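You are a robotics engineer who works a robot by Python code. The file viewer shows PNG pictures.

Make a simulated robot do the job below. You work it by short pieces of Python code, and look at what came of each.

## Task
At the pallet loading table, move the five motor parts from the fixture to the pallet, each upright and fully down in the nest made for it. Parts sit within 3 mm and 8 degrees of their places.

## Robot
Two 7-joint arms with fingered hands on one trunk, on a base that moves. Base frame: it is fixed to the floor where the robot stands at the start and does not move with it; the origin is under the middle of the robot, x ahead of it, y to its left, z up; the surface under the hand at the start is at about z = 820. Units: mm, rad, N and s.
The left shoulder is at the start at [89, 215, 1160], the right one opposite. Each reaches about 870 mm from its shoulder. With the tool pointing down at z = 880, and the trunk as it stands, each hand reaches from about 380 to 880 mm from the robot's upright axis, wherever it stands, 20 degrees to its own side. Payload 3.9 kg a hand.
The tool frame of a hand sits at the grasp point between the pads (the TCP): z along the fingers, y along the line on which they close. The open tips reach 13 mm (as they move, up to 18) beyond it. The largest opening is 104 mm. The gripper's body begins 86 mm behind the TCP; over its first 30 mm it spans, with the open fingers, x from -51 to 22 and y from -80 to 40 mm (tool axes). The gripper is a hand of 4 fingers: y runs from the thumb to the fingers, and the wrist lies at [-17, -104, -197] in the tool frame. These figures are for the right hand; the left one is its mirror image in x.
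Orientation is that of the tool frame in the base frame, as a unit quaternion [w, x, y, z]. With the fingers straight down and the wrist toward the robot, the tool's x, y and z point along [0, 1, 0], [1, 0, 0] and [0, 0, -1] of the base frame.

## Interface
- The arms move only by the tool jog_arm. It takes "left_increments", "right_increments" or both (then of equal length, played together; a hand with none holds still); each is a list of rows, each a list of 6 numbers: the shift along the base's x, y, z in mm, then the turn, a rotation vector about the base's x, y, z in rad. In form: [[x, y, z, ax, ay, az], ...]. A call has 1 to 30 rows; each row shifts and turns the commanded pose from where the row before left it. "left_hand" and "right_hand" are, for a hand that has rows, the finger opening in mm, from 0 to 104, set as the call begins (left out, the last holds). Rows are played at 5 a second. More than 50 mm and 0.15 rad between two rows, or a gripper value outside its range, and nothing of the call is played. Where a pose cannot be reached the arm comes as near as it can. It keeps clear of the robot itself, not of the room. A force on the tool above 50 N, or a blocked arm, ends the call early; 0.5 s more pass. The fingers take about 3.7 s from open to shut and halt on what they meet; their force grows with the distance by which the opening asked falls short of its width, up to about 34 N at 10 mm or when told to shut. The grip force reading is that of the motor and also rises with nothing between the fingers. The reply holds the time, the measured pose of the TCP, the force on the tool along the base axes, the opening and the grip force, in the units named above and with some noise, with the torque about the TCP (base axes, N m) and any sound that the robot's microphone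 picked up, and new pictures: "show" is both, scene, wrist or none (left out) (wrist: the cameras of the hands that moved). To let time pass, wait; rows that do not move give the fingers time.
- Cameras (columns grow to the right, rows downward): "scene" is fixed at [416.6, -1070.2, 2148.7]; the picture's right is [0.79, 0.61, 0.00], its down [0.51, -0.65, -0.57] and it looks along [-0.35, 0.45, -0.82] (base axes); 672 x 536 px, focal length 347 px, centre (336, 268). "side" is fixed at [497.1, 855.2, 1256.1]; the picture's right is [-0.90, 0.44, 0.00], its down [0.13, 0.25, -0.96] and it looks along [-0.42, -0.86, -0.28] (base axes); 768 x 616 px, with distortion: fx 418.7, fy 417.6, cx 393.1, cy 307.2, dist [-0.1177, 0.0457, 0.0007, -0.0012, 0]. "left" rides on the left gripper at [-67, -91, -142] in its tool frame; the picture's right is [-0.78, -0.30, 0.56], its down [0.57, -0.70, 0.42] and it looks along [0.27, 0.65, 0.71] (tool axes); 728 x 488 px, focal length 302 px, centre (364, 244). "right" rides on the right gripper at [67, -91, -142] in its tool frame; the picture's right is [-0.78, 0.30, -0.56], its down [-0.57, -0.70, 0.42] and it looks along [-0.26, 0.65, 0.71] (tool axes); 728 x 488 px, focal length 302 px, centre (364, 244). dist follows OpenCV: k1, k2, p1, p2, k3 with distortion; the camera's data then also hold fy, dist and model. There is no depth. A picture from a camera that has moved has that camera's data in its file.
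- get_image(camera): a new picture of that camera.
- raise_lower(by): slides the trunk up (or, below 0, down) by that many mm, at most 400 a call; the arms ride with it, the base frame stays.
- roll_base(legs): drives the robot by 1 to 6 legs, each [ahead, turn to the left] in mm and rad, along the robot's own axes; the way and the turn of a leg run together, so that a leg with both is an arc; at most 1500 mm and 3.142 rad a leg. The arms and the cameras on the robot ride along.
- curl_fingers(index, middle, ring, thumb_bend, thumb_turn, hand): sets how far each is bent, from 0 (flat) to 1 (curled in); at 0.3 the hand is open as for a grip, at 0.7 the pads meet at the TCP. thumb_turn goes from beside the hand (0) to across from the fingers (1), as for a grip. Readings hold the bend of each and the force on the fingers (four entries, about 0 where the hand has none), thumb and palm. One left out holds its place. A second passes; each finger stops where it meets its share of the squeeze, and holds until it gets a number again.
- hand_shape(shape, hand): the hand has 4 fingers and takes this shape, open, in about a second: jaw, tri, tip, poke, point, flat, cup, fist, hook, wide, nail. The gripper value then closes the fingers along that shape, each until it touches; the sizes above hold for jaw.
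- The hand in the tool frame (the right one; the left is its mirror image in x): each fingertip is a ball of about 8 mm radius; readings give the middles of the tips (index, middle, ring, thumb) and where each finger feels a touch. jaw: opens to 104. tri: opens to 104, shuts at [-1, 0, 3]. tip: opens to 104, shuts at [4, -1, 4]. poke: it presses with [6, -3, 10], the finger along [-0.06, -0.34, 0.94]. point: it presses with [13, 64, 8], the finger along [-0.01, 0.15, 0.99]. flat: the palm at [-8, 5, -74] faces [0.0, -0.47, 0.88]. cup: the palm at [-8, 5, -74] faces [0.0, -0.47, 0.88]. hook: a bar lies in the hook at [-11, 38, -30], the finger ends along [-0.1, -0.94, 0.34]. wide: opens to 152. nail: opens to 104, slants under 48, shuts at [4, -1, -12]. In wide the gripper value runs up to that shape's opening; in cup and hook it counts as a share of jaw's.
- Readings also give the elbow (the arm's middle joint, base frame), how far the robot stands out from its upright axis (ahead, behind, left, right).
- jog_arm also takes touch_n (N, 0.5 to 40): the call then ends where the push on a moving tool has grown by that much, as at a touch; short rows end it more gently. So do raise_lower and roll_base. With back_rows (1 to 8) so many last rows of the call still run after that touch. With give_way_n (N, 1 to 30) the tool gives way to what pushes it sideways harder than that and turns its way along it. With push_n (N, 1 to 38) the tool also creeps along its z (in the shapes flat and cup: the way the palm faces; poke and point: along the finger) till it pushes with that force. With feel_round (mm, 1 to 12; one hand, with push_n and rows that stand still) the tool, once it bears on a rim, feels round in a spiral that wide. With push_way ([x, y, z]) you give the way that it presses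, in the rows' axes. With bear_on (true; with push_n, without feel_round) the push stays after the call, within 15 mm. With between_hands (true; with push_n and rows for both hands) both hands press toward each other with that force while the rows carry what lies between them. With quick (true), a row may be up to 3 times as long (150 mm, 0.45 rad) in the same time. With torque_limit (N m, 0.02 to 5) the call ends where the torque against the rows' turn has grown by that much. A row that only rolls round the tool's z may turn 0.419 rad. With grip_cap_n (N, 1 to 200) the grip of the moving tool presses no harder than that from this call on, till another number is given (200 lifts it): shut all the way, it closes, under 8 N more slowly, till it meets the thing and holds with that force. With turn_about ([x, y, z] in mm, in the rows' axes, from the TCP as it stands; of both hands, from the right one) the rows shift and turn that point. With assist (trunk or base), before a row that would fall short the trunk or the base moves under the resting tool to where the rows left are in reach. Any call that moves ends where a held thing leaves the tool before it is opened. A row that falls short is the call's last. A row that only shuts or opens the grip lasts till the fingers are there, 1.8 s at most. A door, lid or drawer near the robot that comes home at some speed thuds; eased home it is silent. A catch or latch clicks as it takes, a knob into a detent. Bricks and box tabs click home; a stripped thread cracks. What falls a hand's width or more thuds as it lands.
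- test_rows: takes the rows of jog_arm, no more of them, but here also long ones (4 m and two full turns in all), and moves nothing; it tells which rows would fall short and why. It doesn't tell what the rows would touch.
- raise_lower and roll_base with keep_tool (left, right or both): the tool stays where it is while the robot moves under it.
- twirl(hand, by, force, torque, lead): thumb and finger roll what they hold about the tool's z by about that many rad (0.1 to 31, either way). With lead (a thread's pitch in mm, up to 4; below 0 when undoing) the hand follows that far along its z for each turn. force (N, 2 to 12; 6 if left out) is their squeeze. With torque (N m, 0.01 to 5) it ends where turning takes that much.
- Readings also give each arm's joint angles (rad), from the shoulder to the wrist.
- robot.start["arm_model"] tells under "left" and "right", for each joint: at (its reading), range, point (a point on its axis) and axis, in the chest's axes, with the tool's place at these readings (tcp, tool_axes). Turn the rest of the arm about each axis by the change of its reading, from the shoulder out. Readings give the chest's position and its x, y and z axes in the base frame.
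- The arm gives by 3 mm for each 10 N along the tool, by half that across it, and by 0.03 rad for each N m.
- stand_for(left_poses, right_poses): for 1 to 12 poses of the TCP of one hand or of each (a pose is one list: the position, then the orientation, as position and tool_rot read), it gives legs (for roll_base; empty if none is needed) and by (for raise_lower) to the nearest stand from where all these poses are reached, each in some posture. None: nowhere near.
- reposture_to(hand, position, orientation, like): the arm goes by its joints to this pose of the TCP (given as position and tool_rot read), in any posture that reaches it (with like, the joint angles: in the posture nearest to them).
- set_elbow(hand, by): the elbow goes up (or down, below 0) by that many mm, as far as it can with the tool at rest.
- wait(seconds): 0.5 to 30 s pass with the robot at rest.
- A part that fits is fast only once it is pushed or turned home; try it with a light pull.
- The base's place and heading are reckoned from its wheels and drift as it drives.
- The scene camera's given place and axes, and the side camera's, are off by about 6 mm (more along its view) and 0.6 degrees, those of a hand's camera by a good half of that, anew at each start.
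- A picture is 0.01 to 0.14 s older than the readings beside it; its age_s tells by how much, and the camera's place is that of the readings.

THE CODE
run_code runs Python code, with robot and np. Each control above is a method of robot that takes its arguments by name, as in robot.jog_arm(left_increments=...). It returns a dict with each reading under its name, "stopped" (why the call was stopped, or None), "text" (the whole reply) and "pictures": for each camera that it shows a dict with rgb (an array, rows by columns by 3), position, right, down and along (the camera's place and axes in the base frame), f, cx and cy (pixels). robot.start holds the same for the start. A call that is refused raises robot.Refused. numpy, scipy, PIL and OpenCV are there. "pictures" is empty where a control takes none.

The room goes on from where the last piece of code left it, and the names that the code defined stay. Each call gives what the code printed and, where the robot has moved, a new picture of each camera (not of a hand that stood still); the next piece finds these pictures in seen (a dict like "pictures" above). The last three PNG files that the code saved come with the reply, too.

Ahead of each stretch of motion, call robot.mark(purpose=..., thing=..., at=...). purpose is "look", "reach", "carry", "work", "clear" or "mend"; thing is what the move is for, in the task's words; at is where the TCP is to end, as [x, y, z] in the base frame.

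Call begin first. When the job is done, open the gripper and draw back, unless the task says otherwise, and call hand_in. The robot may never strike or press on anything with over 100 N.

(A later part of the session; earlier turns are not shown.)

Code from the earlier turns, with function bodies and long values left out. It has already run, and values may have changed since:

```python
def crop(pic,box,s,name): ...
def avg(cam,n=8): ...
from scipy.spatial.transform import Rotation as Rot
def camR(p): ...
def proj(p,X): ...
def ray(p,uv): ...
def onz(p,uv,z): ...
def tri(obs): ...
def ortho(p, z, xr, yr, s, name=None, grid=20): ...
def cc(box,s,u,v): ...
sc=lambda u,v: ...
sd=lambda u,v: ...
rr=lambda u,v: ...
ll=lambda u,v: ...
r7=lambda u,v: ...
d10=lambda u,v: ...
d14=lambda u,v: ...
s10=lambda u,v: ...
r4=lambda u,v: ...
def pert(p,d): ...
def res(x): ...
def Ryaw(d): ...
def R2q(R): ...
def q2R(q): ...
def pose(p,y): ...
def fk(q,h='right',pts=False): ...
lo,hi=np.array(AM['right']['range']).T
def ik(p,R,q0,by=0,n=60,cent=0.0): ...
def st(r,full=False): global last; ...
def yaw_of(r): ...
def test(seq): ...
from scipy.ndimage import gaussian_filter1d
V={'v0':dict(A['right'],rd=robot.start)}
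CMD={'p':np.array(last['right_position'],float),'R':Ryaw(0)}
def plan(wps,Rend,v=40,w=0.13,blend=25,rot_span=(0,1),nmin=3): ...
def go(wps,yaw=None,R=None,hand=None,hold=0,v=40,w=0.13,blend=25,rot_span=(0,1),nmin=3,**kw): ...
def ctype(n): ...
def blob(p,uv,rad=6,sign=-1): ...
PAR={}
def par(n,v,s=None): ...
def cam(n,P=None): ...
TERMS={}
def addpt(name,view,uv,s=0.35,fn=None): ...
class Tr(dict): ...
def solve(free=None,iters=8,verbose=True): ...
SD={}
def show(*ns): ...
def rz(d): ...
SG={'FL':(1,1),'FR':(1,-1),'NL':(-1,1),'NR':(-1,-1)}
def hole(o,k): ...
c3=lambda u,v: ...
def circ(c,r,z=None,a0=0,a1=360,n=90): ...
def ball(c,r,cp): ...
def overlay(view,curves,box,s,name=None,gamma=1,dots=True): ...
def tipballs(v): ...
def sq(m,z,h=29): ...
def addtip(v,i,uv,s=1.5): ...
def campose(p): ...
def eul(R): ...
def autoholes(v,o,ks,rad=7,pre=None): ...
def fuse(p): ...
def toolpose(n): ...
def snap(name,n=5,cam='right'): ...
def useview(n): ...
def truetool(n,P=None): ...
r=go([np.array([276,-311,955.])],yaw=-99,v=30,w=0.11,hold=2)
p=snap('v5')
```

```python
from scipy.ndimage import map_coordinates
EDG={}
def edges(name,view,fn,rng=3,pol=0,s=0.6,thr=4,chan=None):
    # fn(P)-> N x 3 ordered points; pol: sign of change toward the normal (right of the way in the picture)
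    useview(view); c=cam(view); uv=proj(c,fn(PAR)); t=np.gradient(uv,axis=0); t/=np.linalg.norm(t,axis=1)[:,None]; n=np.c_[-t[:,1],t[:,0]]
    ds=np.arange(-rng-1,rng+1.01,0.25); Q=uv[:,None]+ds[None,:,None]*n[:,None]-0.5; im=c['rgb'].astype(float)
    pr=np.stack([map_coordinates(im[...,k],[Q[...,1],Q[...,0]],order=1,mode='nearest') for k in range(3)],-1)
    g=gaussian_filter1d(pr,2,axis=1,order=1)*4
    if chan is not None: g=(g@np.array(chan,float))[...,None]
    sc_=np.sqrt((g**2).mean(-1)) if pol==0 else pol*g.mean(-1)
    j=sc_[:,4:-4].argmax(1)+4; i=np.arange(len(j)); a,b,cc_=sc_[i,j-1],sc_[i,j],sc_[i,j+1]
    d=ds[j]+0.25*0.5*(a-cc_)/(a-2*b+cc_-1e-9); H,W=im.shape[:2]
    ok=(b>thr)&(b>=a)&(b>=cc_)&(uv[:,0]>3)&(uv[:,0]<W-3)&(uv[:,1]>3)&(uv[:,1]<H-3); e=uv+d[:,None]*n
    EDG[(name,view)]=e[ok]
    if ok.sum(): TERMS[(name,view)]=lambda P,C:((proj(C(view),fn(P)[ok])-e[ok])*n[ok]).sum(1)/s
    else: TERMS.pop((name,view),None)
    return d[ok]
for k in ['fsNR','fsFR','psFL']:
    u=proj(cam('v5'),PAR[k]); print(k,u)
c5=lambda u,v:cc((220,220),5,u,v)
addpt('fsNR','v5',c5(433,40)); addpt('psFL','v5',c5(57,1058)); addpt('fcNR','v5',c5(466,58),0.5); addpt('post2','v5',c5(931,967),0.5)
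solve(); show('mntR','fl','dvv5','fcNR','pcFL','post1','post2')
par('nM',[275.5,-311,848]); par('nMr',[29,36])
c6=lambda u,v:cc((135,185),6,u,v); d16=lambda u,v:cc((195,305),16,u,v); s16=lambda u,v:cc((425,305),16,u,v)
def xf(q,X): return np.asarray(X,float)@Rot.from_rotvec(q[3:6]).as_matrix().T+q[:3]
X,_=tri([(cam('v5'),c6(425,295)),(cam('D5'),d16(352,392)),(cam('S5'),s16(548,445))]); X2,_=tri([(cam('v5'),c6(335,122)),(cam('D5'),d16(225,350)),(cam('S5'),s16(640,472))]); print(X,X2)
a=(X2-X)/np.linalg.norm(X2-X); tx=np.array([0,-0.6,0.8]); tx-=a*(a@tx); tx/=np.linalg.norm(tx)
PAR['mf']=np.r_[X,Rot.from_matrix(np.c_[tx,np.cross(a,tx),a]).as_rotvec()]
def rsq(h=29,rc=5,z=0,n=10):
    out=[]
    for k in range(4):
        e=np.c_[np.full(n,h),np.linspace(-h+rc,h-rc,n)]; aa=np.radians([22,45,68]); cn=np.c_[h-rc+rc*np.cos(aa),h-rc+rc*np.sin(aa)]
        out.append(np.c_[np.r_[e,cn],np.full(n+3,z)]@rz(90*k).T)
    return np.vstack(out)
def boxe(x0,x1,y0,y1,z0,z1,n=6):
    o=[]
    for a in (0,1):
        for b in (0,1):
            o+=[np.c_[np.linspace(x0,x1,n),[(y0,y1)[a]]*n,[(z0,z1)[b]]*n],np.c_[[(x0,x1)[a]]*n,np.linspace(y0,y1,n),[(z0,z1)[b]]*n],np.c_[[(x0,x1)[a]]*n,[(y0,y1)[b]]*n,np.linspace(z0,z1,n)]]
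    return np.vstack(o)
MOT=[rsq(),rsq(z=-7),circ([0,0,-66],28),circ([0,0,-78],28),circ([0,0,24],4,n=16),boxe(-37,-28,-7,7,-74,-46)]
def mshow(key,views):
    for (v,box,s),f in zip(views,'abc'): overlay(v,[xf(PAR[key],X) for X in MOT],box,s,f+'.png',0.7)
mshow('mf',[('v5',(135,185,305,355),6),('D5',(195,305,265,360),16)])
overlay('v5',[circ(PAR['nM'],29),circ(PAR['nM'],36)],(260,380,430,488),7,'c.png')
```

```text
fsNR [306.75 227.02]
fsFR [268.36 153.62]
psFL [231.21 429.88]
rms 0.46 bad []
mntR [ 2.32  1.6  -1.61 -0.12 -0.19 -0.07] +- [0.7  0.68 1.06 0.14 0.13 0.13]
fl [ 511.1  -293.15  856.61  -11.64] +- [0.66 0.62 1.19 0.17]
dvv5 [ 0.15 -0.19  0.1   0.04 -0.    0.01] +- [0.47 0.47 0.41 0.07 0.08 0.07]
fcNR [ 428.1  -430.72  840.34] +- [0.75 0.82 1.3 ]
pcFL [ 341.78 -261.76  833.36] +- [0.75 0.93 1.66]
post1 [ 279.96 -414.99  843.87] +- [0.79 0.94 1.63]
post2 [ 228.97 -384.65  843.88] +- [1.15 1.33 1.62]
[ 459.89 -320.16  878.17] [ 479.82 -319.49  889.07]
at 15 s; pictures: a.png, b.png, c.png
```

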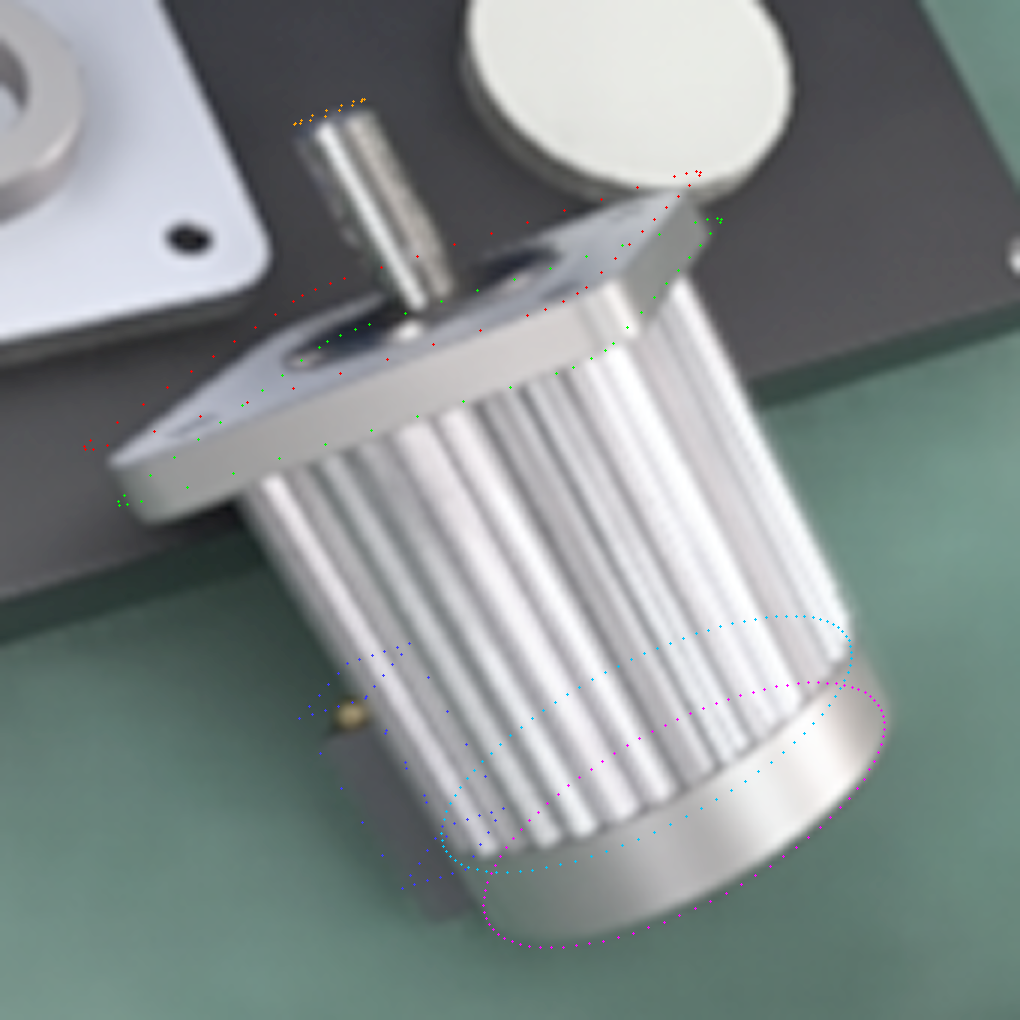

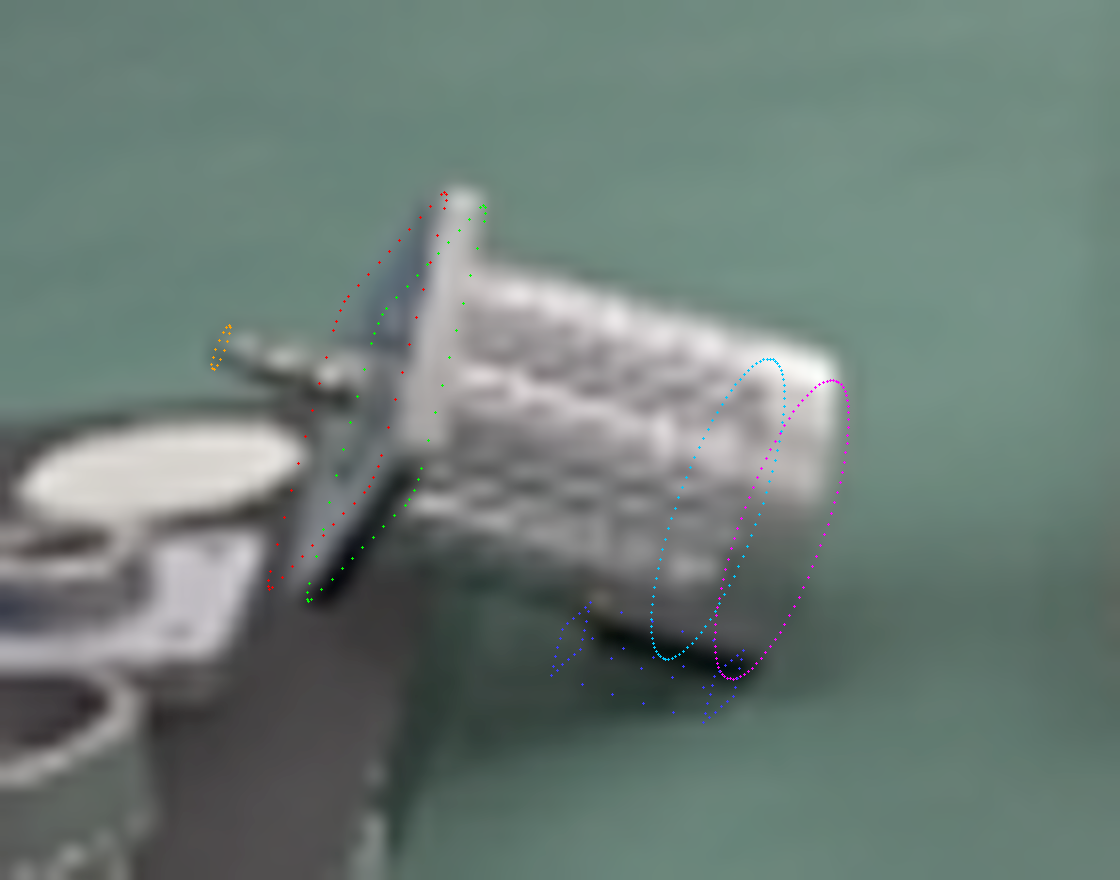

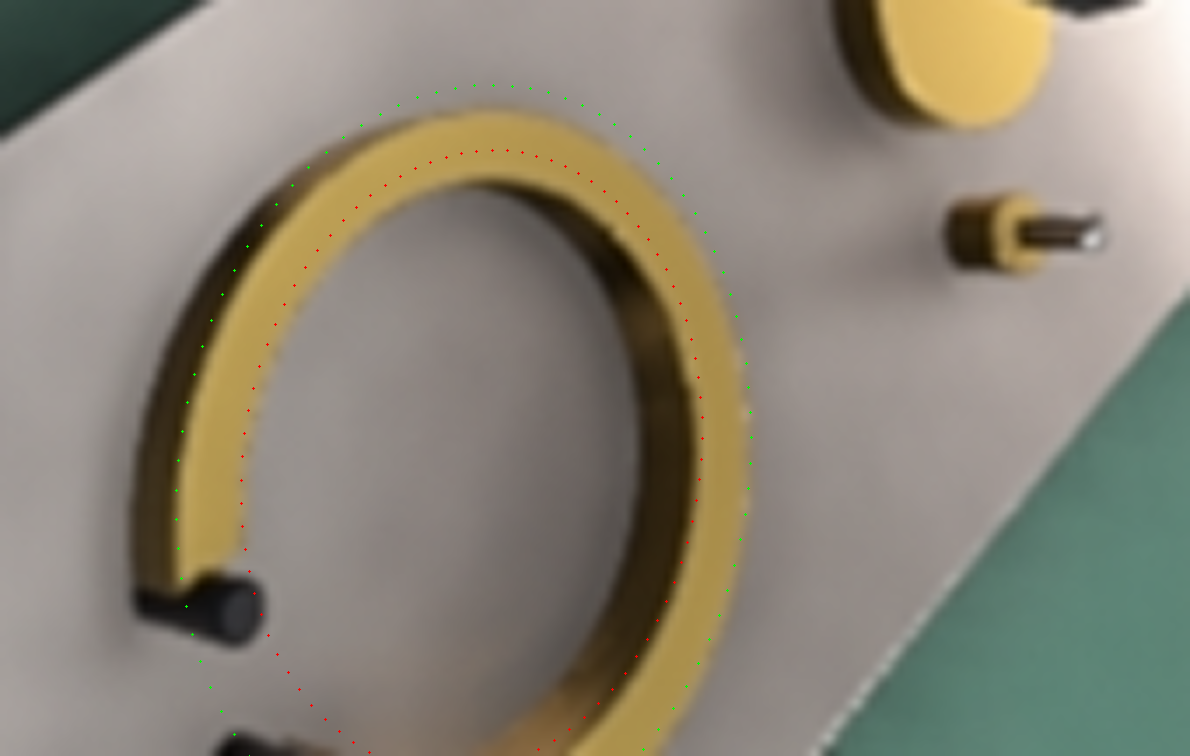

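```python
def oncurve(name,view,pts,fn,s=0.5):
    useview(view); pts=np.array(pts,float)
    def f(P,C):
        uv=proj(C(view),fn(P)); a=uv[:-1]; d=uv[1:]-a; L2=(d**2).sum(1)+1e-12
        w=pts[:,None]-a[None]; t=np.clip((w*d).sum(-1)/L2,0,1); dist=np.linalg.norm(w-t[...,None]*d,axis=-1); j=dist.argmin(1); i=np.arange(len(pts))
        return (w[i,j,0]*d[j,1]-w[i,j,1]*d[j,0])/np.sqrt(L2[j])/s
    TERMS[(name,view)]=f
par('mdim',[29,6.5,63,76,28,24],[0.3,1,3,3,0.5,1]) # half, thick, ribs end, length, radius, shaft
closed=lambda X:np.r_[X,X[:1]]
oncurve('mf_top','v5',[c6(*u) for u in [(111,463),(180,402),(250,348),(350,305),(450,268),(560,228),(680,190),(650,240),(615,278),(550,303),(420,354),(280,407),(160,455)]],lambda P:xf(P['mf'],closed(rsq(P['mdim'][0]))))
oncurve('mf_un','v5',[c6(*u) for u in [(155,524),(220,499),(330,456),(450,408),(560,367),(630,337),(675,281),(708,236)]],lambda P:xf(P['mf'],closed(rsq(P['mdim'][0],z=-P['mdim'][1]))))
oncurve('mf_rib','v5',[c6(*u) for u in [(485,857),(550,849),(620,824),(700,781),(780,727),(840,668)]],lambda P:xf(P['mf'],circ([0,0,-P['mdim'][2]],P['mdim'][4])))
oncurve('mf_bot','v5',[c6(*u) for u in [(505,932),(560,940),(650,917),(750,867),(830,807),(880,748),(892,715)]],lambda P:xf(P['mf'],circ([0,0,-P['mdim'][3]],P['mdim'][4])))
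oncurve('mf_bot','D5',[d16(*u) for u in [(836,375),(835,440),(826,490),(800,580)]],lambda P:xf(P['mf'],circ([0,0,-P['mdim'][3]],P['mdim'][4])))
oncurve('mf_top','D5',[d16(*u) for u in [(447,190),(425,310),(403,440),(350,515),(297,590)]],lambda P:xf(P['mf'],closed(rsq(P['mdim'][0]))))
for v,u in [('v5',c6(335,120)),('D5',d16(222,348)),('S5',s16(640,472))]: addpt('mf_sh',v,u,0.6,lambda P:xf(P['mf'],[0,0,P['mdim'][5]]))
solve(['mf','mdim'],iters=15); print(PAR['mf'][:3],SD['mf']); show('mdim')
Rm=Rot.from_rotvec(PAR['mf'][3:]).as_matrix(); print(Rm,'axis elev',np.degrees(np.arcsin(Rm[2,2])),'az',np.degrees(np.arctan2(Rm[1,2],Rm[0,2])))
md=PAR['mdim']; MOT=[rsq(md[0]),rsq(md[0],z=-md[1]),circ([0,0,-md[2]],md[4]),circ([0,0,-md[3]],md[4]),circ([0,0,md[5]],4,n=16),boxe(-37,-28,-7,7,-72,-46)]
for X in MOT: Y=xf(PAR['mf'],X); print(Y[Y[:,2].argmin()])
PAR['nM']=np.array([274,-309.5,847.5]); par('nMr',[29,36],[1,1])
YEL=[1,0.5,-1.5]
for rng in (4,2):
    edges('nMi','v5',lambda P:circ(P['nM'],P['nMr'][0],a0=170,a1=410,n=40),rng,chan=YEL); edges('nMo','v5',lambda P:circ(P['nM'],P['nMr'][1],a0=170,a1=410,n=40),rng,chan=YEL)
    edges('nMob','v5',lambda P:circ(P['nM'],P['nMr'][1],z=P['pcFL'][2],a0=-10,a1=55,n=12),rng,pol=0)
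    edges('nMib','v5',lambda P:circ(P['nM'],P['nMr'][0],z=P['pcFL'][2],a0=170,a1=270,n=16),rng,pol=0)
    solve(['nM','nMr'])
show('nM','nMr')
mshow('mf',[('v5',(135,185,305,355),6),('D5',(195,305,265,360),16)])
n=PAR['nM']; overlay('v5',[circ(n,PAR['nMr'][0]),circ(n,PAR['nMr'][1]),circ(n,PAR['nMr'][0],PAR['pcFL'][2]),circ(n,PAR['nMr'][1],PAR['pcFL'][2])],(260,380,430,488),7,'c.png')
```

```text
rms 0.6 bad []
[ 457.99 -319.51  878.57] [0.38 0.51 1.08 0.01 0.01 0.01]
mdim [29.15  6.83 60.83 73.93 28.16 24.38] +- [0.24 0.19 0.41 0.48 0.33 0.41]
[[-0.26  0.36  0.89]
 [-0.77 -0.63  0.03]
 [ 0.58 -0.68  0.44]] axis elev 26.41949219138357 az 2.148653217868612
[ 475.21 -315.59  843.62]
[ 469.1  -315.82  840.58]
[ 416.08 -321.46  826.28]
[ 404.36 -321.9   820.46]
[ 481.58 -319.33  885.89]
[ 405.66 -297.72  820.35]
rms 0.27 bad []
rms 0.28 bad []
nM [ 273.23 -309.59  846.26] +- [0.11 0.12 0.27]
nMr [28.51 35.91] +- [0.08 0.1 ]
at 15 s; pictures: a.png, b.png, c.png
```

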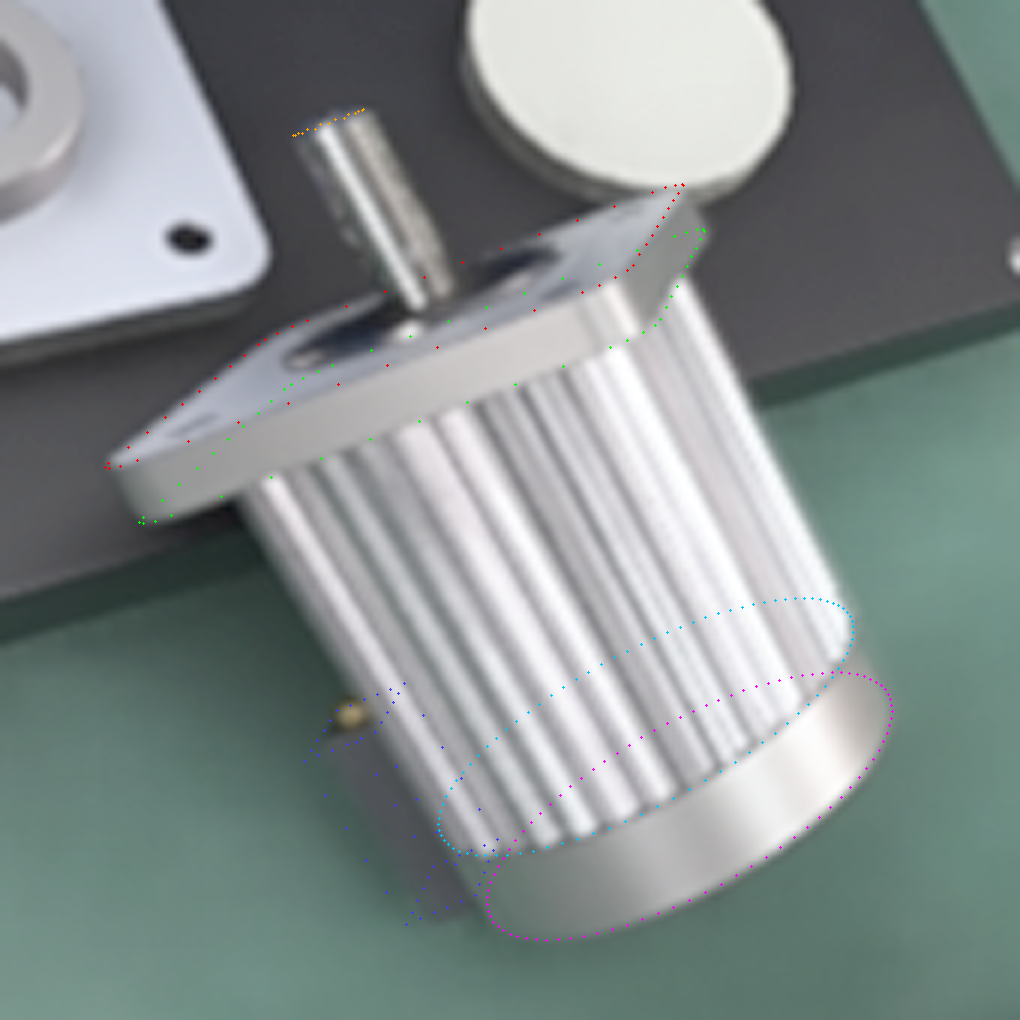

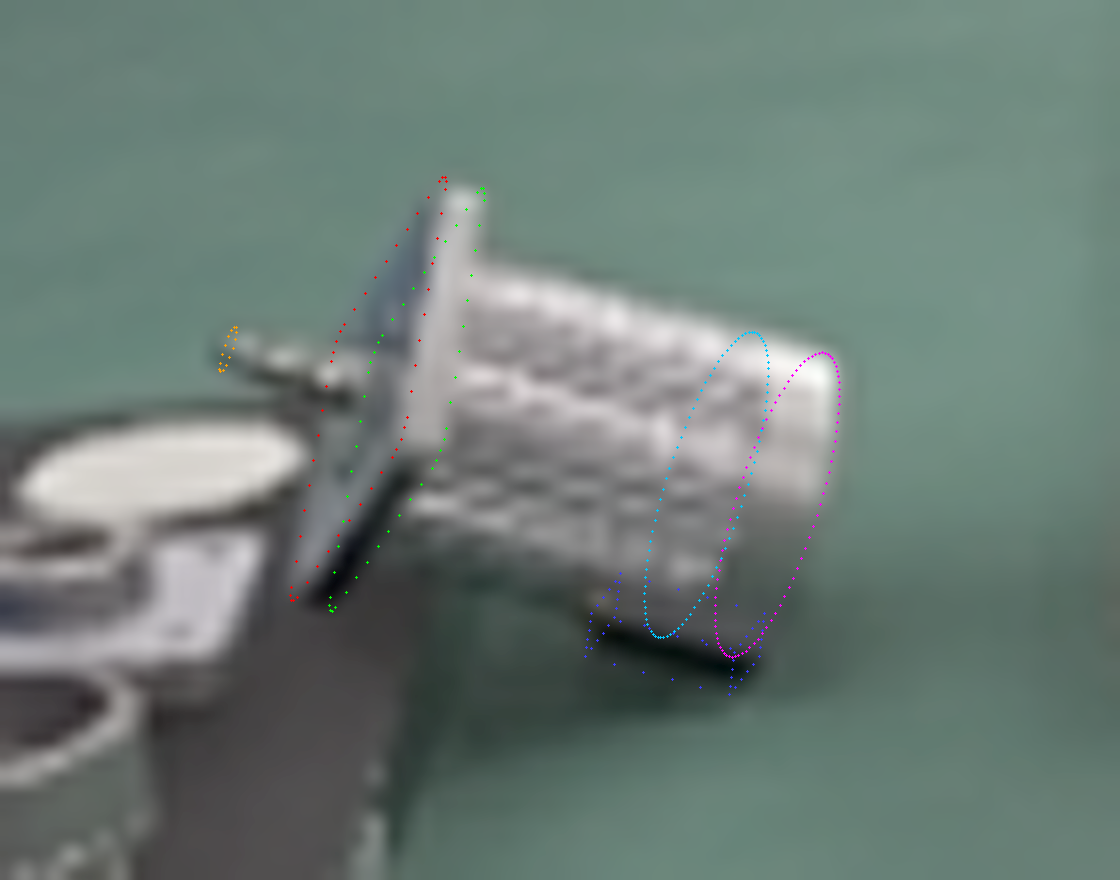

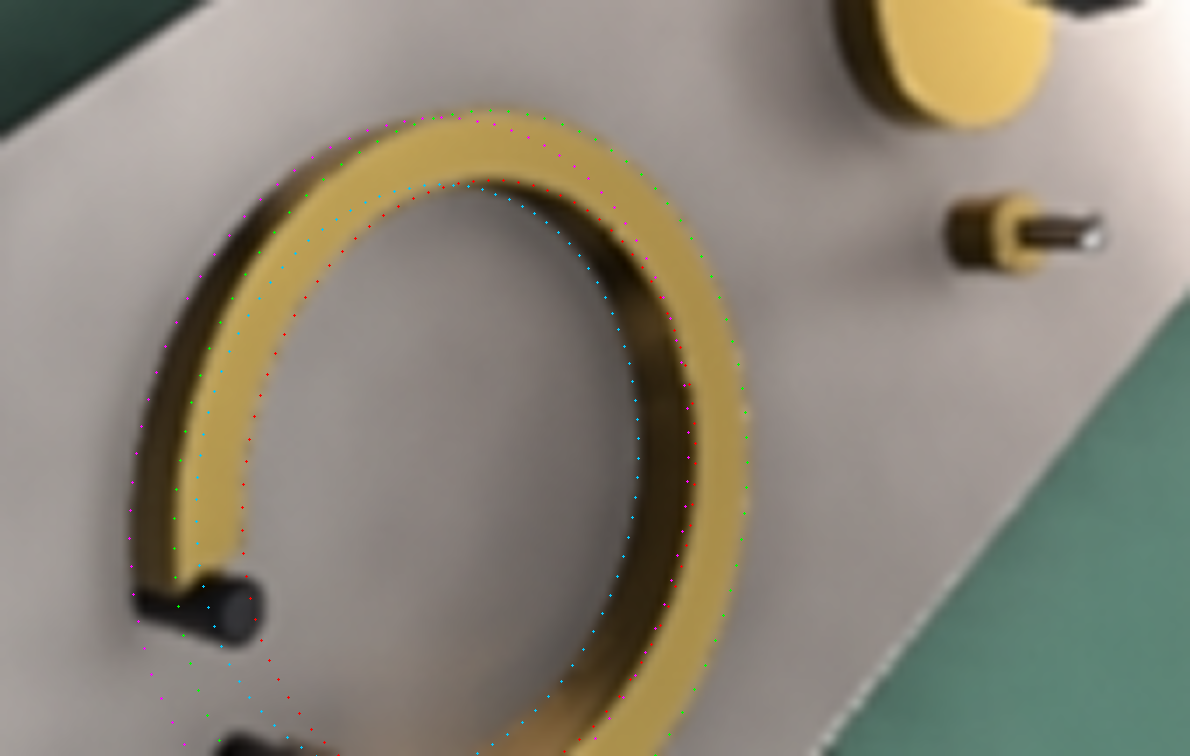

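```python
for v in ['v3','v4']: print(v,blob(V[v],cc((240,190),4,417,252),7),blob(V[v],cc((240,190),4,310,483),7),blob(V[v],cc((240,190),4,285,688),5,1))
def grasp_m(h,al,dl):
    Rm=Rot.from_rotvec(PAR['mf'][3:]).as_matrix(); a=Rm[:,2]; l=np.cross([0,0,1],a); l/=np.linalg.norm(l); u=np.cross(a,l); al=np.radians(al)
    z=-(np.cos(al)*u+np.sin(al)*a); y=-l; Rg=np.c_[np.cross(y,z),y,z]
    c=PAR['mf'][:3]+a*(h-74)-u*dl
    return c-Rg@[-0.5,-0.5,3.5],Rg
def sd_box(X,c,hs):
    q=np.abs(X-c)-hs; return np.linalg.norm(np.maximum(q,0),axis=1)+np.minimum(q.max(1),0)
def seg(*P): return np.vstack([np.linspace(a,b,12) for a,b in zip(P[:-1],P[1:])])
Rm=Rot.from_rotvec(PAR['mf'][3:]).as_matrix()
for h,al,dl in [(40,26.4,6),(42,26.4,6),(44,26.4,6),(40,32,6),(42,32,6),(40,32,9),(40,40,6)]:
    g,Rg=grasp_m(h,al,dl); out=[]
    for P_,rad in [(seg([9.5,32,4.3],[10.5,40,-10],[12,51,-44]),8),(seg([0,-35,2.8],[0,-37,-20],[3,-40,-50]),10)]:
        X=(P_@Rg.T+g-PAR['mf'][:3])@Rm; q=np.abs(X[:,:2])-24; d2=np.linalg.norm(np.maximum(q,0),axis=1)+np.minimum(q.max(1),0)-5; dz=np.abs(X[:,2]+3.5)-3.5
        out.append((np.hypot(np.maximum(d2,0),np.maximum(dz,0))-rad).min()); out.append((sd_box(X,[-32,0,-57],[4,7,14])-rad).min())
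    print(h,al,dl,g,eul(Rg),np.array(out))
def testR(seq):
    cur=np.array(last['right_position']); Rc=q2R(last['right_tool_rot']); rows=[]
    for p,R in seq:
        rows.append([float(a) for a in np.r_[np.array(p)-cur,Rot.from_matrix(R@Rc.T).as_rotvec()]]); cur=np.array(p,float); Rc=R
    print(robot.test_rows(right_increments=rows)['text'])
g,Rg=grasp_m(41,30,6)
def place_m(top,az,tin,Rin):
    Rt=rz(az-180)@Rin.T; return np.array(top)-Rt@tin,Rt
tin=Rg.T@(PAR['mf'][:3]-g); Rin=Rg.T@Rm
pp,Rp=place_m([273.2,-309.6,907.4],81,tin,Rin); print(g,pp,Rp)
testR([(g-Rg[:,2]*80,Rg),(g,Rg),(g+[0,0,30],Rg),(pp+[0,0,35],Rp),(pp,Rp),(pp-Rp[:,2]*60,Rp),(pp-Rp[:,2]*60+[0,0,70],Rp),((511,-293,930),Ryaw(-11))])
```

```text
v3 [344.27 254.1 ] [317.48 311.12] [313.02 363.26]
v4 [343.99 254.47] [317.25 311.17] [312.35 362.57]
40 26.4 6 [ 430.74 -321.03  861.57] [-87.85  -0.02   0.  ] [ 2.97 45.82  6.42  4.71]
42 26.4 6 [ 432.53 -320.96  862.46] [-87.85  -0.02   0.  ] [ 1.26 46.51  4.87  6.1 ]
44 26.4 6 [ 434.32 -320.9   863.35] [-87.85  -0.02   0.  ] [-0.33 47.26  3.22  7.62]
40 32 6 [ 431.08 -321.02  861.5 ] [-87.84   5.58  -0.21] [ 1.56 45.47  3.82  4.69]
42 32 6 [ 432.87 -320.95  862.39] [-87.84   5.58  -0.21] [-0.06 46.14  2.33  6.09]
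40 32 9 [ 432.42 -320.97  858.81] [-87.84   5.58  -0.21] [ 0.49 44.9   2.25  3.07]
40 40 6 [ 431.55 -321.    861.35] [-87.79  13.57  -0.52] [-0.51 44.96  0.11  4.65]
[ 431.86 -320.99  861.97] [ 276.21 -308.36  876.58] [[ 0.43  0.52  0.74]
 [ 0.26 -0.86  0.45]
 [ 0.87 -0.   -0.5 ]]
right hand would fall short: row 4, 5, 6, 7, 8 (row 4: the arm would meet the robot's body; short by 38.0 mm and 0.279 rad; another posture of the arm reaches the last pose; with assist the robot looks for a place from which the rows are in reach)
right fingertips at the last pose, as now bent (base frame): [[539.0, -289.0, 927.0], [535.0, -309.0, 927.0], [499.0, -321.0, 985.0], [486.0, -288.0, 929.0]]
at 15 s; pictures: scene, side
```

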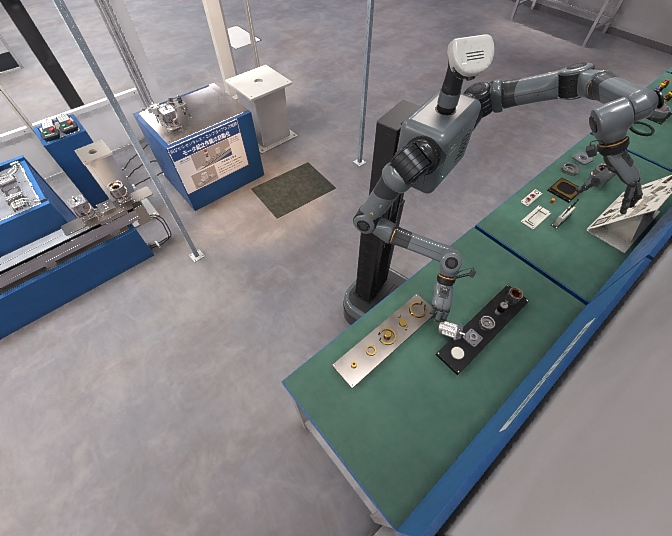

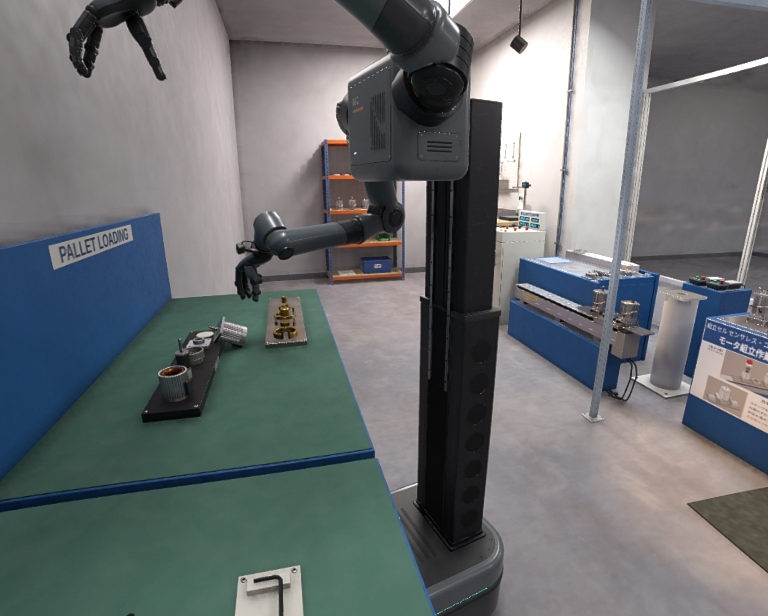

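```python
def manifold(p,R,n=60,by=300):
    rng=np.random.default_rng(0); out=[]
    for i in range(n):
        q,e,er=ik(p,R,rng.uniform(lo,hi),by,n=70)
        if e<1 and er<0.01: out.append(np.r_[q,fk(q,pts=True)[2][3]+[0,0,1135+by]])
    out=np.array(out); return out[np.argsort(out[:,8])] if len(out) else out
print(manifold(pp,Rp,40)[::2])
print(robot.stand_for(right_poses=[list(map(float,pp))+R2q(Rp),list(map(float,pp+[0,0,30]))+R2q(Rp)])['text'])
def testR(seq):
    cur=np.array(last['right_position']); Rc=q2R(last['right_tool_rot']); rows=[]
    for p,R in seq:
        rows.append([float(a) for a in np.r_[np.array(p)-cur,Rot.from_matrix(R@Rc.T).as_rotvec()]]); cur=np.array(p,float); Rc=R
    print(robot.test_rows(right_increments=rows)['text'].split('\n')[0])
pre=[(g-Rg[:,2]*80,Rg),(g,Rg),(g+[0,0,30],Rg)]
testR(pre+[((400,-330,900),Rp)])
testR(pre+[((400,-330,900),Rp),(pp+[0,0,28],Rp),(pp,Rp)])
testR(pre+[((400,-330,900),rz(-30)@Rp),(pp+[0,0,28],Rp),(pp,Rp)])
testR(pre+[((400,-330,910),rz(30)@Rg),(pp+[0,0,28],Rp),(pp,Rp)])
testR(pre+[(pp+[0,0,28],Rp),(pp,Rp)])
```

```text
[[  -0.05    1.1    -1.44    1.8     1.96    1.27    0.49   60.42 -466.59 1276.85]
 [   0.43    0.95   -2.27    1.46   -0.89   -1.58   -2.12  162.48 -440.95 1264.72]
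 [   0.52    0.9    -2.41    1.46   -0.79   -1.64   -2.07  183.94 -429.46 1262.46]
 [  -0.82    0.38   -0.06    1.53   -2.86   -0.43   -1.76 -135.99 -305.77 1239.03]
 [  -0.85    0.2     0.09    1.64    2.86   -0.36   -1.36 -143.35 -257.52 1231.84]
 [  -0.82   -0.23    0.36    1.77    1.9    -0.52   -0.72 -112.02 -148.02 1214.65]
 [  -0.77   -0.34    0.45    1.79    1.76   -0.61   -0.68  -92.47 -122.75 1210.54]
 [  -0.71   -0.38    0.42    1.43   -1.      0.67    1.91  -74.09 -115.43 1202.63]
 [   0.72   -0.4     2.52    1.74    0.82   -1.65   -0.98  219.22 -111.72 1207.53]]
legs: []
by: 0.0
every row is in reach
right hand would fall short: row 5 (row 5: the arm would meet the robot's body; short by 95.0 mm and 0.0 rad; another posture of the arm reaches the last pose; with assist the robot looks for a place from which the rows are in reach)
right hand would fall short: row 4, 5, 6 (row 4: joint 7 at its end (1 is at the shoulder); short by 4.0 mm and 0.14 rad; another posture of the arm reaches the last pose; with assist the robot looks for a place from which the rows are in reach)
right hand would fall short: row 5 (row 5: the arm would meet the robot's body; short by 31.0 mm and 0.262 rad; another posture of the arm reaches the last pose; with assist the robot looks for a place from which the rows are in reach)
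right hand would fall short: row 4, 5 (row 4: the arm would meet the robot's body; short by 38.0 mm and 0.279 rad; another posture of the arm reaches the last pose; with assist the robot looks for a place from which the rows are in reach)
at 15 s; pictures: scene, side
```

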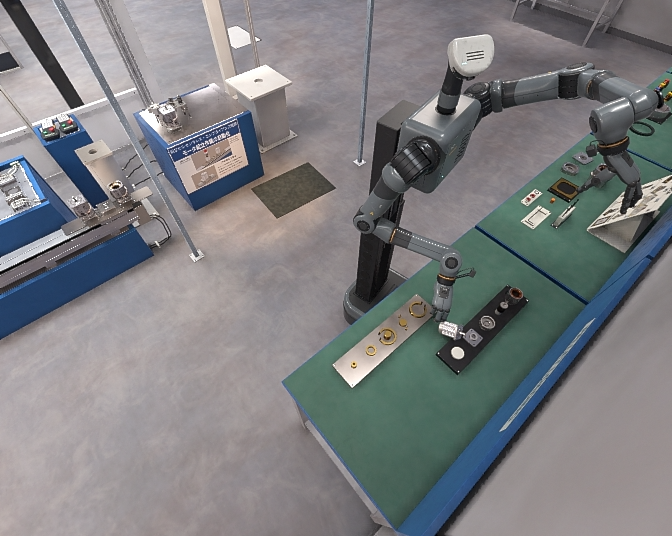

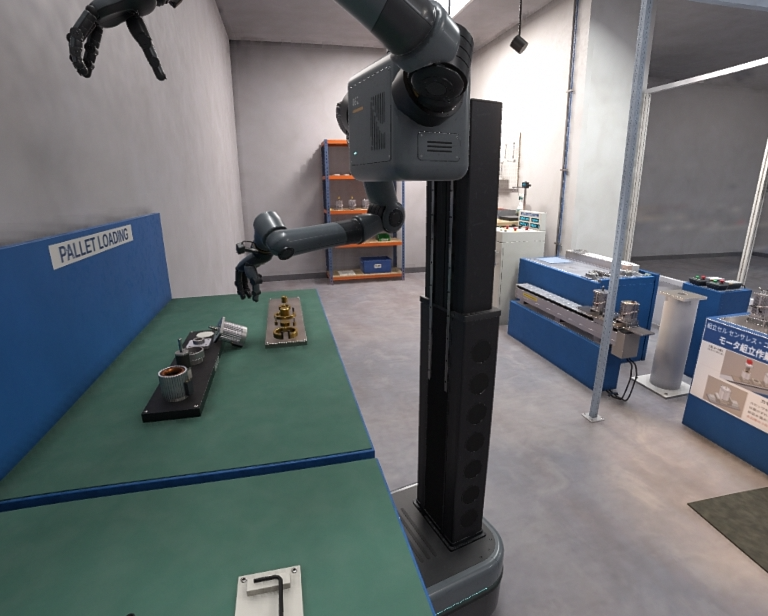

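```python
q=np.array(last['right_joint angles'])
for p_,R_ in pre: q,e,er=ik(p_,R_,q,300); print(q,e)
qa=q.copy()
for seed in ([-0.8,0.3,0,1.45,0.0,0.4,1.5],[-0.8,0.6,-0.2,1.45,0.6,0.5,1.2],[-0.8,0.1,0.1,1.45,-0.4,0.4,1.8]):
    qb,e,er=ik(pp+[0,0,30],Rp,seed,300); print('qb',qb,e,fk(qb,pts=True)[2][3]+[0,0,1435])
    path=[]
    for s in np.linspace(0,1,11)[1:]:
        t_,R_=fk(qa+(qb-qa)*s); u_,_,vt=np.linalg.svd(R_); path.append((t_+[0,0,1435],u_@vt))
    print(np.array([p_ for p_,_ in path]).round().tolist())
    testR(pre+path+[(pp,Rp)])
    lin=[(pre[-1][0]+(pp+[0,0,30]-pre[-1][0])*s,R_) for s,(p_,R_) in zip(np.linspace(0,1,11)[1:],path)]
    testR(pre+lin+[(pp,Rp),(pp-Rp[:,2]*60,Rp),(pp-Rp[:,2]*60+[0,0,70],Rp),((511,-293,930),Ryaw(-11))])
```

```text
[-0.05  0.06 -0.21  1.59 -0.59 -1.69  1.68] 3.0611117876642906e-13
[-0.03  0.06 -0.23  1.34 -0.57 -1.5   1.83] 2.2737367544323206e-13
[-0.05  0.06 -0.22  1.45 -0.58 -1.57  1.77] 2.3437142008433856e-13
qb [-0.92  0.01 -0.08  1.7  -0.09  0.33  1.37] 3.26540580689313e-13 [-148.25 -195.96 1234.91]
[[423.0, -312.0, 862.0], [413.0, -301.0, 839.0], [401.0, -291.0, 823.0], [388.0, -283.0, 815.0], [375.0, -278.0, 814.0], [359.0, -277.0, 821.0], [343.0, -279.0, 834.0], [323.0, -285.0, 853.0], [301.0, -296.0, 877.0], [276.0, -308.0, 907.0]]
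every row is in reach
every row is in reach
qb [-0.93  0.19 -0.19  1.82  0.52  0.29  0.89] 4.2537719614005497e-13 [-159.48 -241.2  1246.04]
[[420.0, -306.0, 858.0], [406.0, -289.0, 833.0], [392.0, -273.0, 817.0], [378.0, -259.0, 811.0], [365.0, -250.0, 813.0], [351.0, -247.0, 823.0], [337.0, -252.0, 838.0], [320.0, -264.0, 858.0], [300.0, -283.0, 881.0], [276.0, -308.0, 907.0]]
every row is in reach
every row is in reach
qb [-0.89 -0.12  0.04  1.63 -0.48  0.41  1.66] 1.2710574864626038e-13 [-133.91 -164.72 1227.56]
[[427.0, -316.0, 865.0], [420.0, -310.0, 844.0], [411.0, -305.0, 830.0], [400.0, -301.0, 823.0], [386.0, -299.0, 822.0], [370.0, -298.0, 828.0], [351.0, -299.0, 840.0], [329.0, -302.0, 857.0], [304.0, -305.0, 879.0], [276.0, -308.0, 907.0]]
right hand would fall short: row 12 (row 12: the arm would meet the robot's body; short by 34.0 mm and 0.122 rad; another posture of the arm reaches the last pose; with assist the robot looks for a place from which the rows are in reach)
every row is in reach
at 15 s; pictures: scene, side
```

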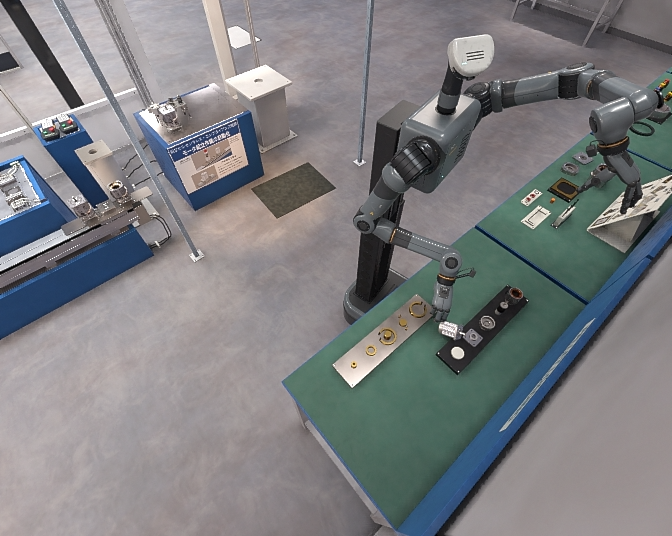

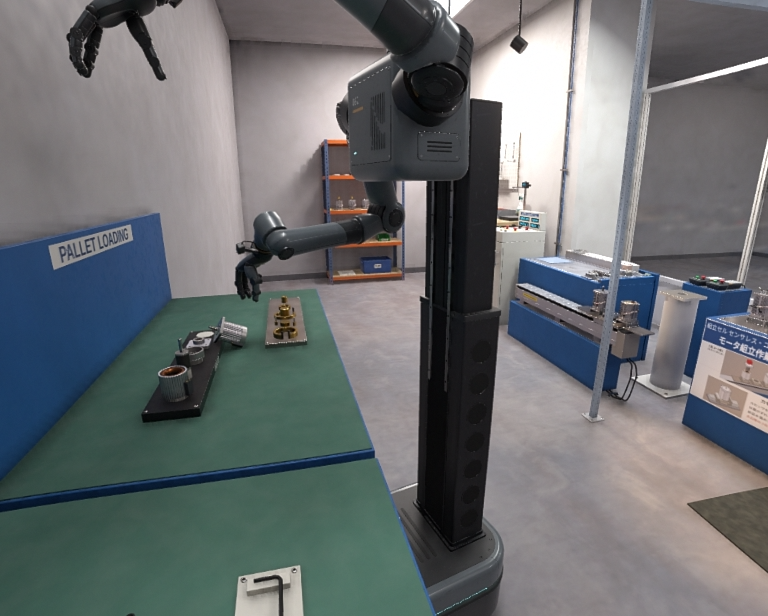

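```python
g,Rg=grasp_m(40,28,6)
robot.mark(purpose='mend',thing='motor',at=g.round().tolist())
CMD['p'],CMD['R']=truetool('v5')
r=go([g-Rg[:,2]*75],R=Rg,hand=92,v=13,hold=1)
p=snap('v6'); useview('v6')
overlay('v6',[xf(PAR['mf'],X) for X in MOT],(180,230,420,450),5,'a.png',0.7)
```

```text
rows 9 target [ 432.91 -320.95  936.52]
t 17.3 stop None 
 pos [434.4, -321.4, 937.0] yaw,ry,rx [-87.82   1.6   -0.03] F [0.2, 0.3, 0.9] T [0.04, -0.01, 0.03] 
 w 91.8 gf 0.0 ff [0.0, 0.1, 0.1, 0.0, 0.0, 0.1] tips [[11.9, 53.2, 3.6], [-10.9, 54.8, 3.9], [-29.8, -6.9, -54.3], [0.1, -55.3, 3.3]] 
 q [-0.065, 0.218, -0.344, 1.646, -0.429, -1.721, 1.827] elbow [78.3, -274.9, 1147.3] chest [-1.3, 0.6, 1434.8]
 extra {"right joints allow a turn about the tool's z of": [0.873, -2.269]}
at 17 s; pictures: scene, right, side, a.png
```

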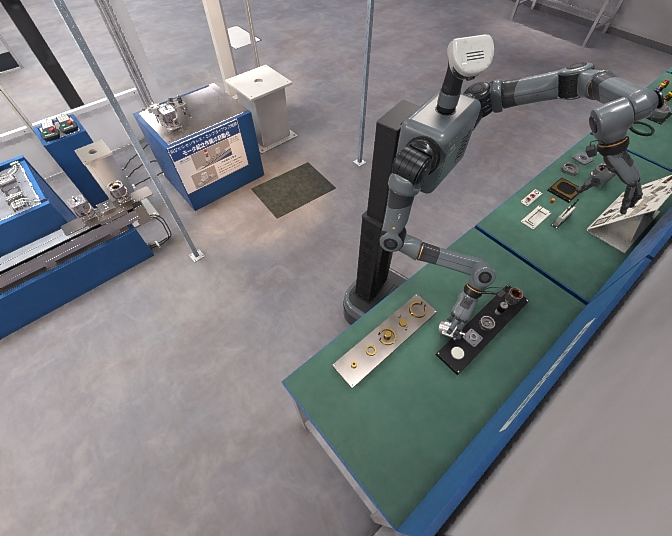

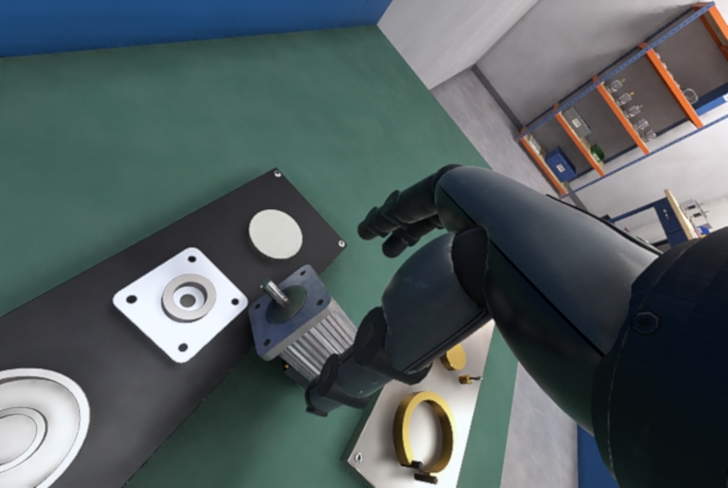

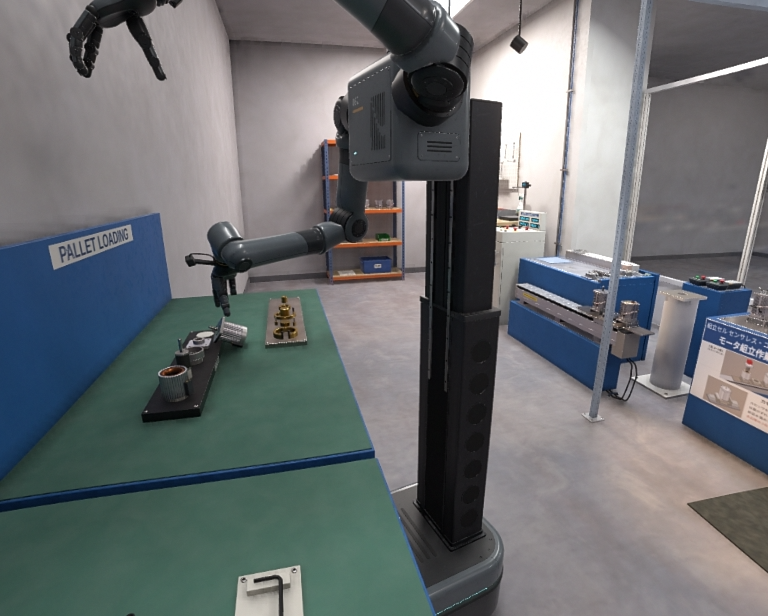

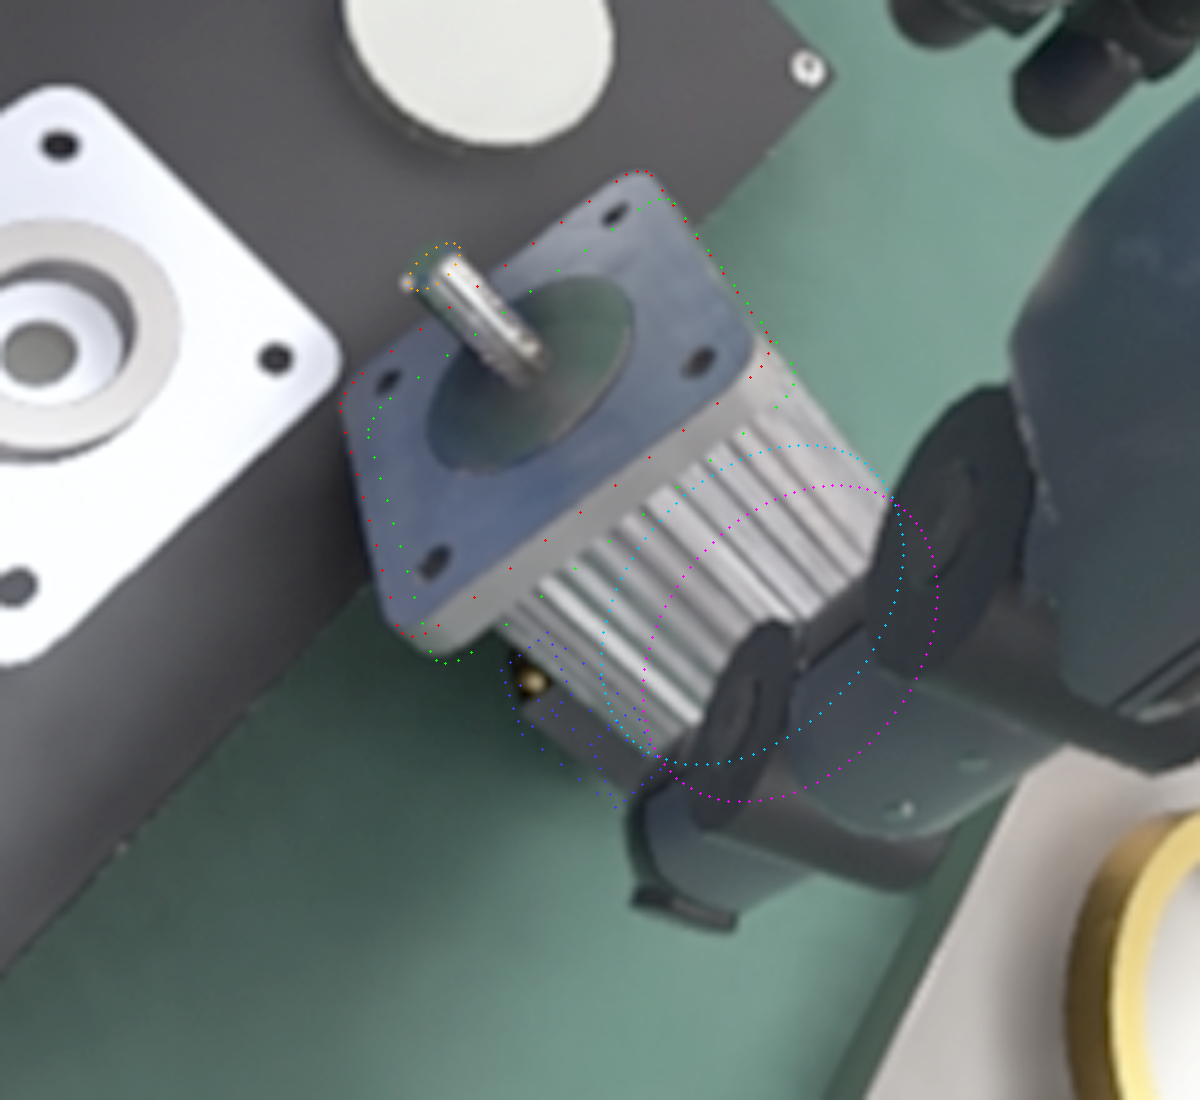

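```python
c5=lambda u,v:cc((180,230),5,u,v)
autoholes('v6','fl',SG,8); addpt('fsNR','v6',c5(808,67)); addpt('fcNR','v6',c5(838,75),0.5)
def mh(key,k): return lambda P:xf(P[key],[SG[k][0]*P['hp'][0],SG[k][1]*P['hp'][0],0])
def holes6(key,v,pts,s=0.3):
    for u in pts:
        k=min(SG,key=lambda k:np.linalg.norm(proj(cam(v),mh(key,k)(PAR))-u)); addpt(key+k,v,u,s,mh(key,k))
holes6('mf','v6',[c5(615,213),c5(388,381),c5(699,362),c5(435,563)])
addpt('mf_sh','v6',c5(430,265),0.6,lambda P:xf(P['mf'],[0,0,P['mdim'][5]]))
oncurve('mf_top','v6',[c5(*u) for u in [(560,224),(600,192),(690,240),(735,310),(700,404),(600,485),(480,585),(372,555),(350,455),(390,350)]],lambda P:xf(P['mf'],closed(rsq(P['mdim'][0]))))
solve()
for rng in (3,1.5):
    edges('nMi','v6',lambda P:circ(P['nM'],P['nMr'][0],a0=125,a1=410,n=36),rng,chan=YEL); edges('nMo','v6',lambda P:circ(P['nM'],P['nMr'][1],a0=125,a1=410,n=36),rng,chan=YEL)
    solve()
show('nM','nMr','mdim','mntR','dvv6','pcFL','fl'); Rm=Rot.from_rotvec(PAR['mf'][3:]).as_matrix(); print(PAR['mf'][:3],Rm,'axis elev',np.degrees(np.arcsin(Rm[2,2])),'az',np.degrees(np.arctan2(Rm[1,2],Rm[0,2])))
n=PAR['nM']; overlay('v6',[circ(n,PAR['nMr'][0]),circ(n,PAR['nMr'][1]),PAR['psFL'],PAR['pcFL'],PAR['post2']],(340,340,490,488),8,'c.png')
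overlay('v6',[xf(PAR['mf'],X) for X in MOT],(180,230,420,450),5,'a.png',0.7)
```

```text
fl FL [133.09 299.97] [131.62 299.36]
fl FR [193.29 259.7 ] [192.04 259.18]
fl NL [184.5  348.22] [183.07 347.59]
fl NR [236.38 302.39] [235.28 301.86]
rms 0.48 bad []
rms 0.5 bad []
rms 0.5 bad []
nM [ 273.59 -309.8   846.53] +- [0.76 0.81 1.18]
nMr [28.49 35.84] +- [0.12 0.15]
mdim [28.86  6.91 60.97 74.09 28.21 24.26] +- [0.15 0.17 0.31 0.36 0.3  0.32]
mntR [ 2.64  1.71 -0.98 -0.11 -0.25 -0.07] +- [0.64 0.62 0.85 0.13 0.12 0.13]
dvv6 [ 0.24  0.24  0.15  0.01 -0.02  0.04] +- [0.45 0.41 0.4  0.07 0.07 0.06]
pcFL [ 341.86 -262.38  833.55] +- [0.64 0.76 1.23]
fl [ 511.49 -293.48  855.94  -11.62] +- [0.46 0.47 1.01 0.16]
[ 458.33 -319.97  877.56] [[-0.27  0.36  0.9 ]
 [-0.75 -0.66  0.03]
 [ 0.6  -0.67  0.44]] axis elev 26.329938145419828 az 2.2191629167686293
at 17 s; pictures: c.png, a.png
```

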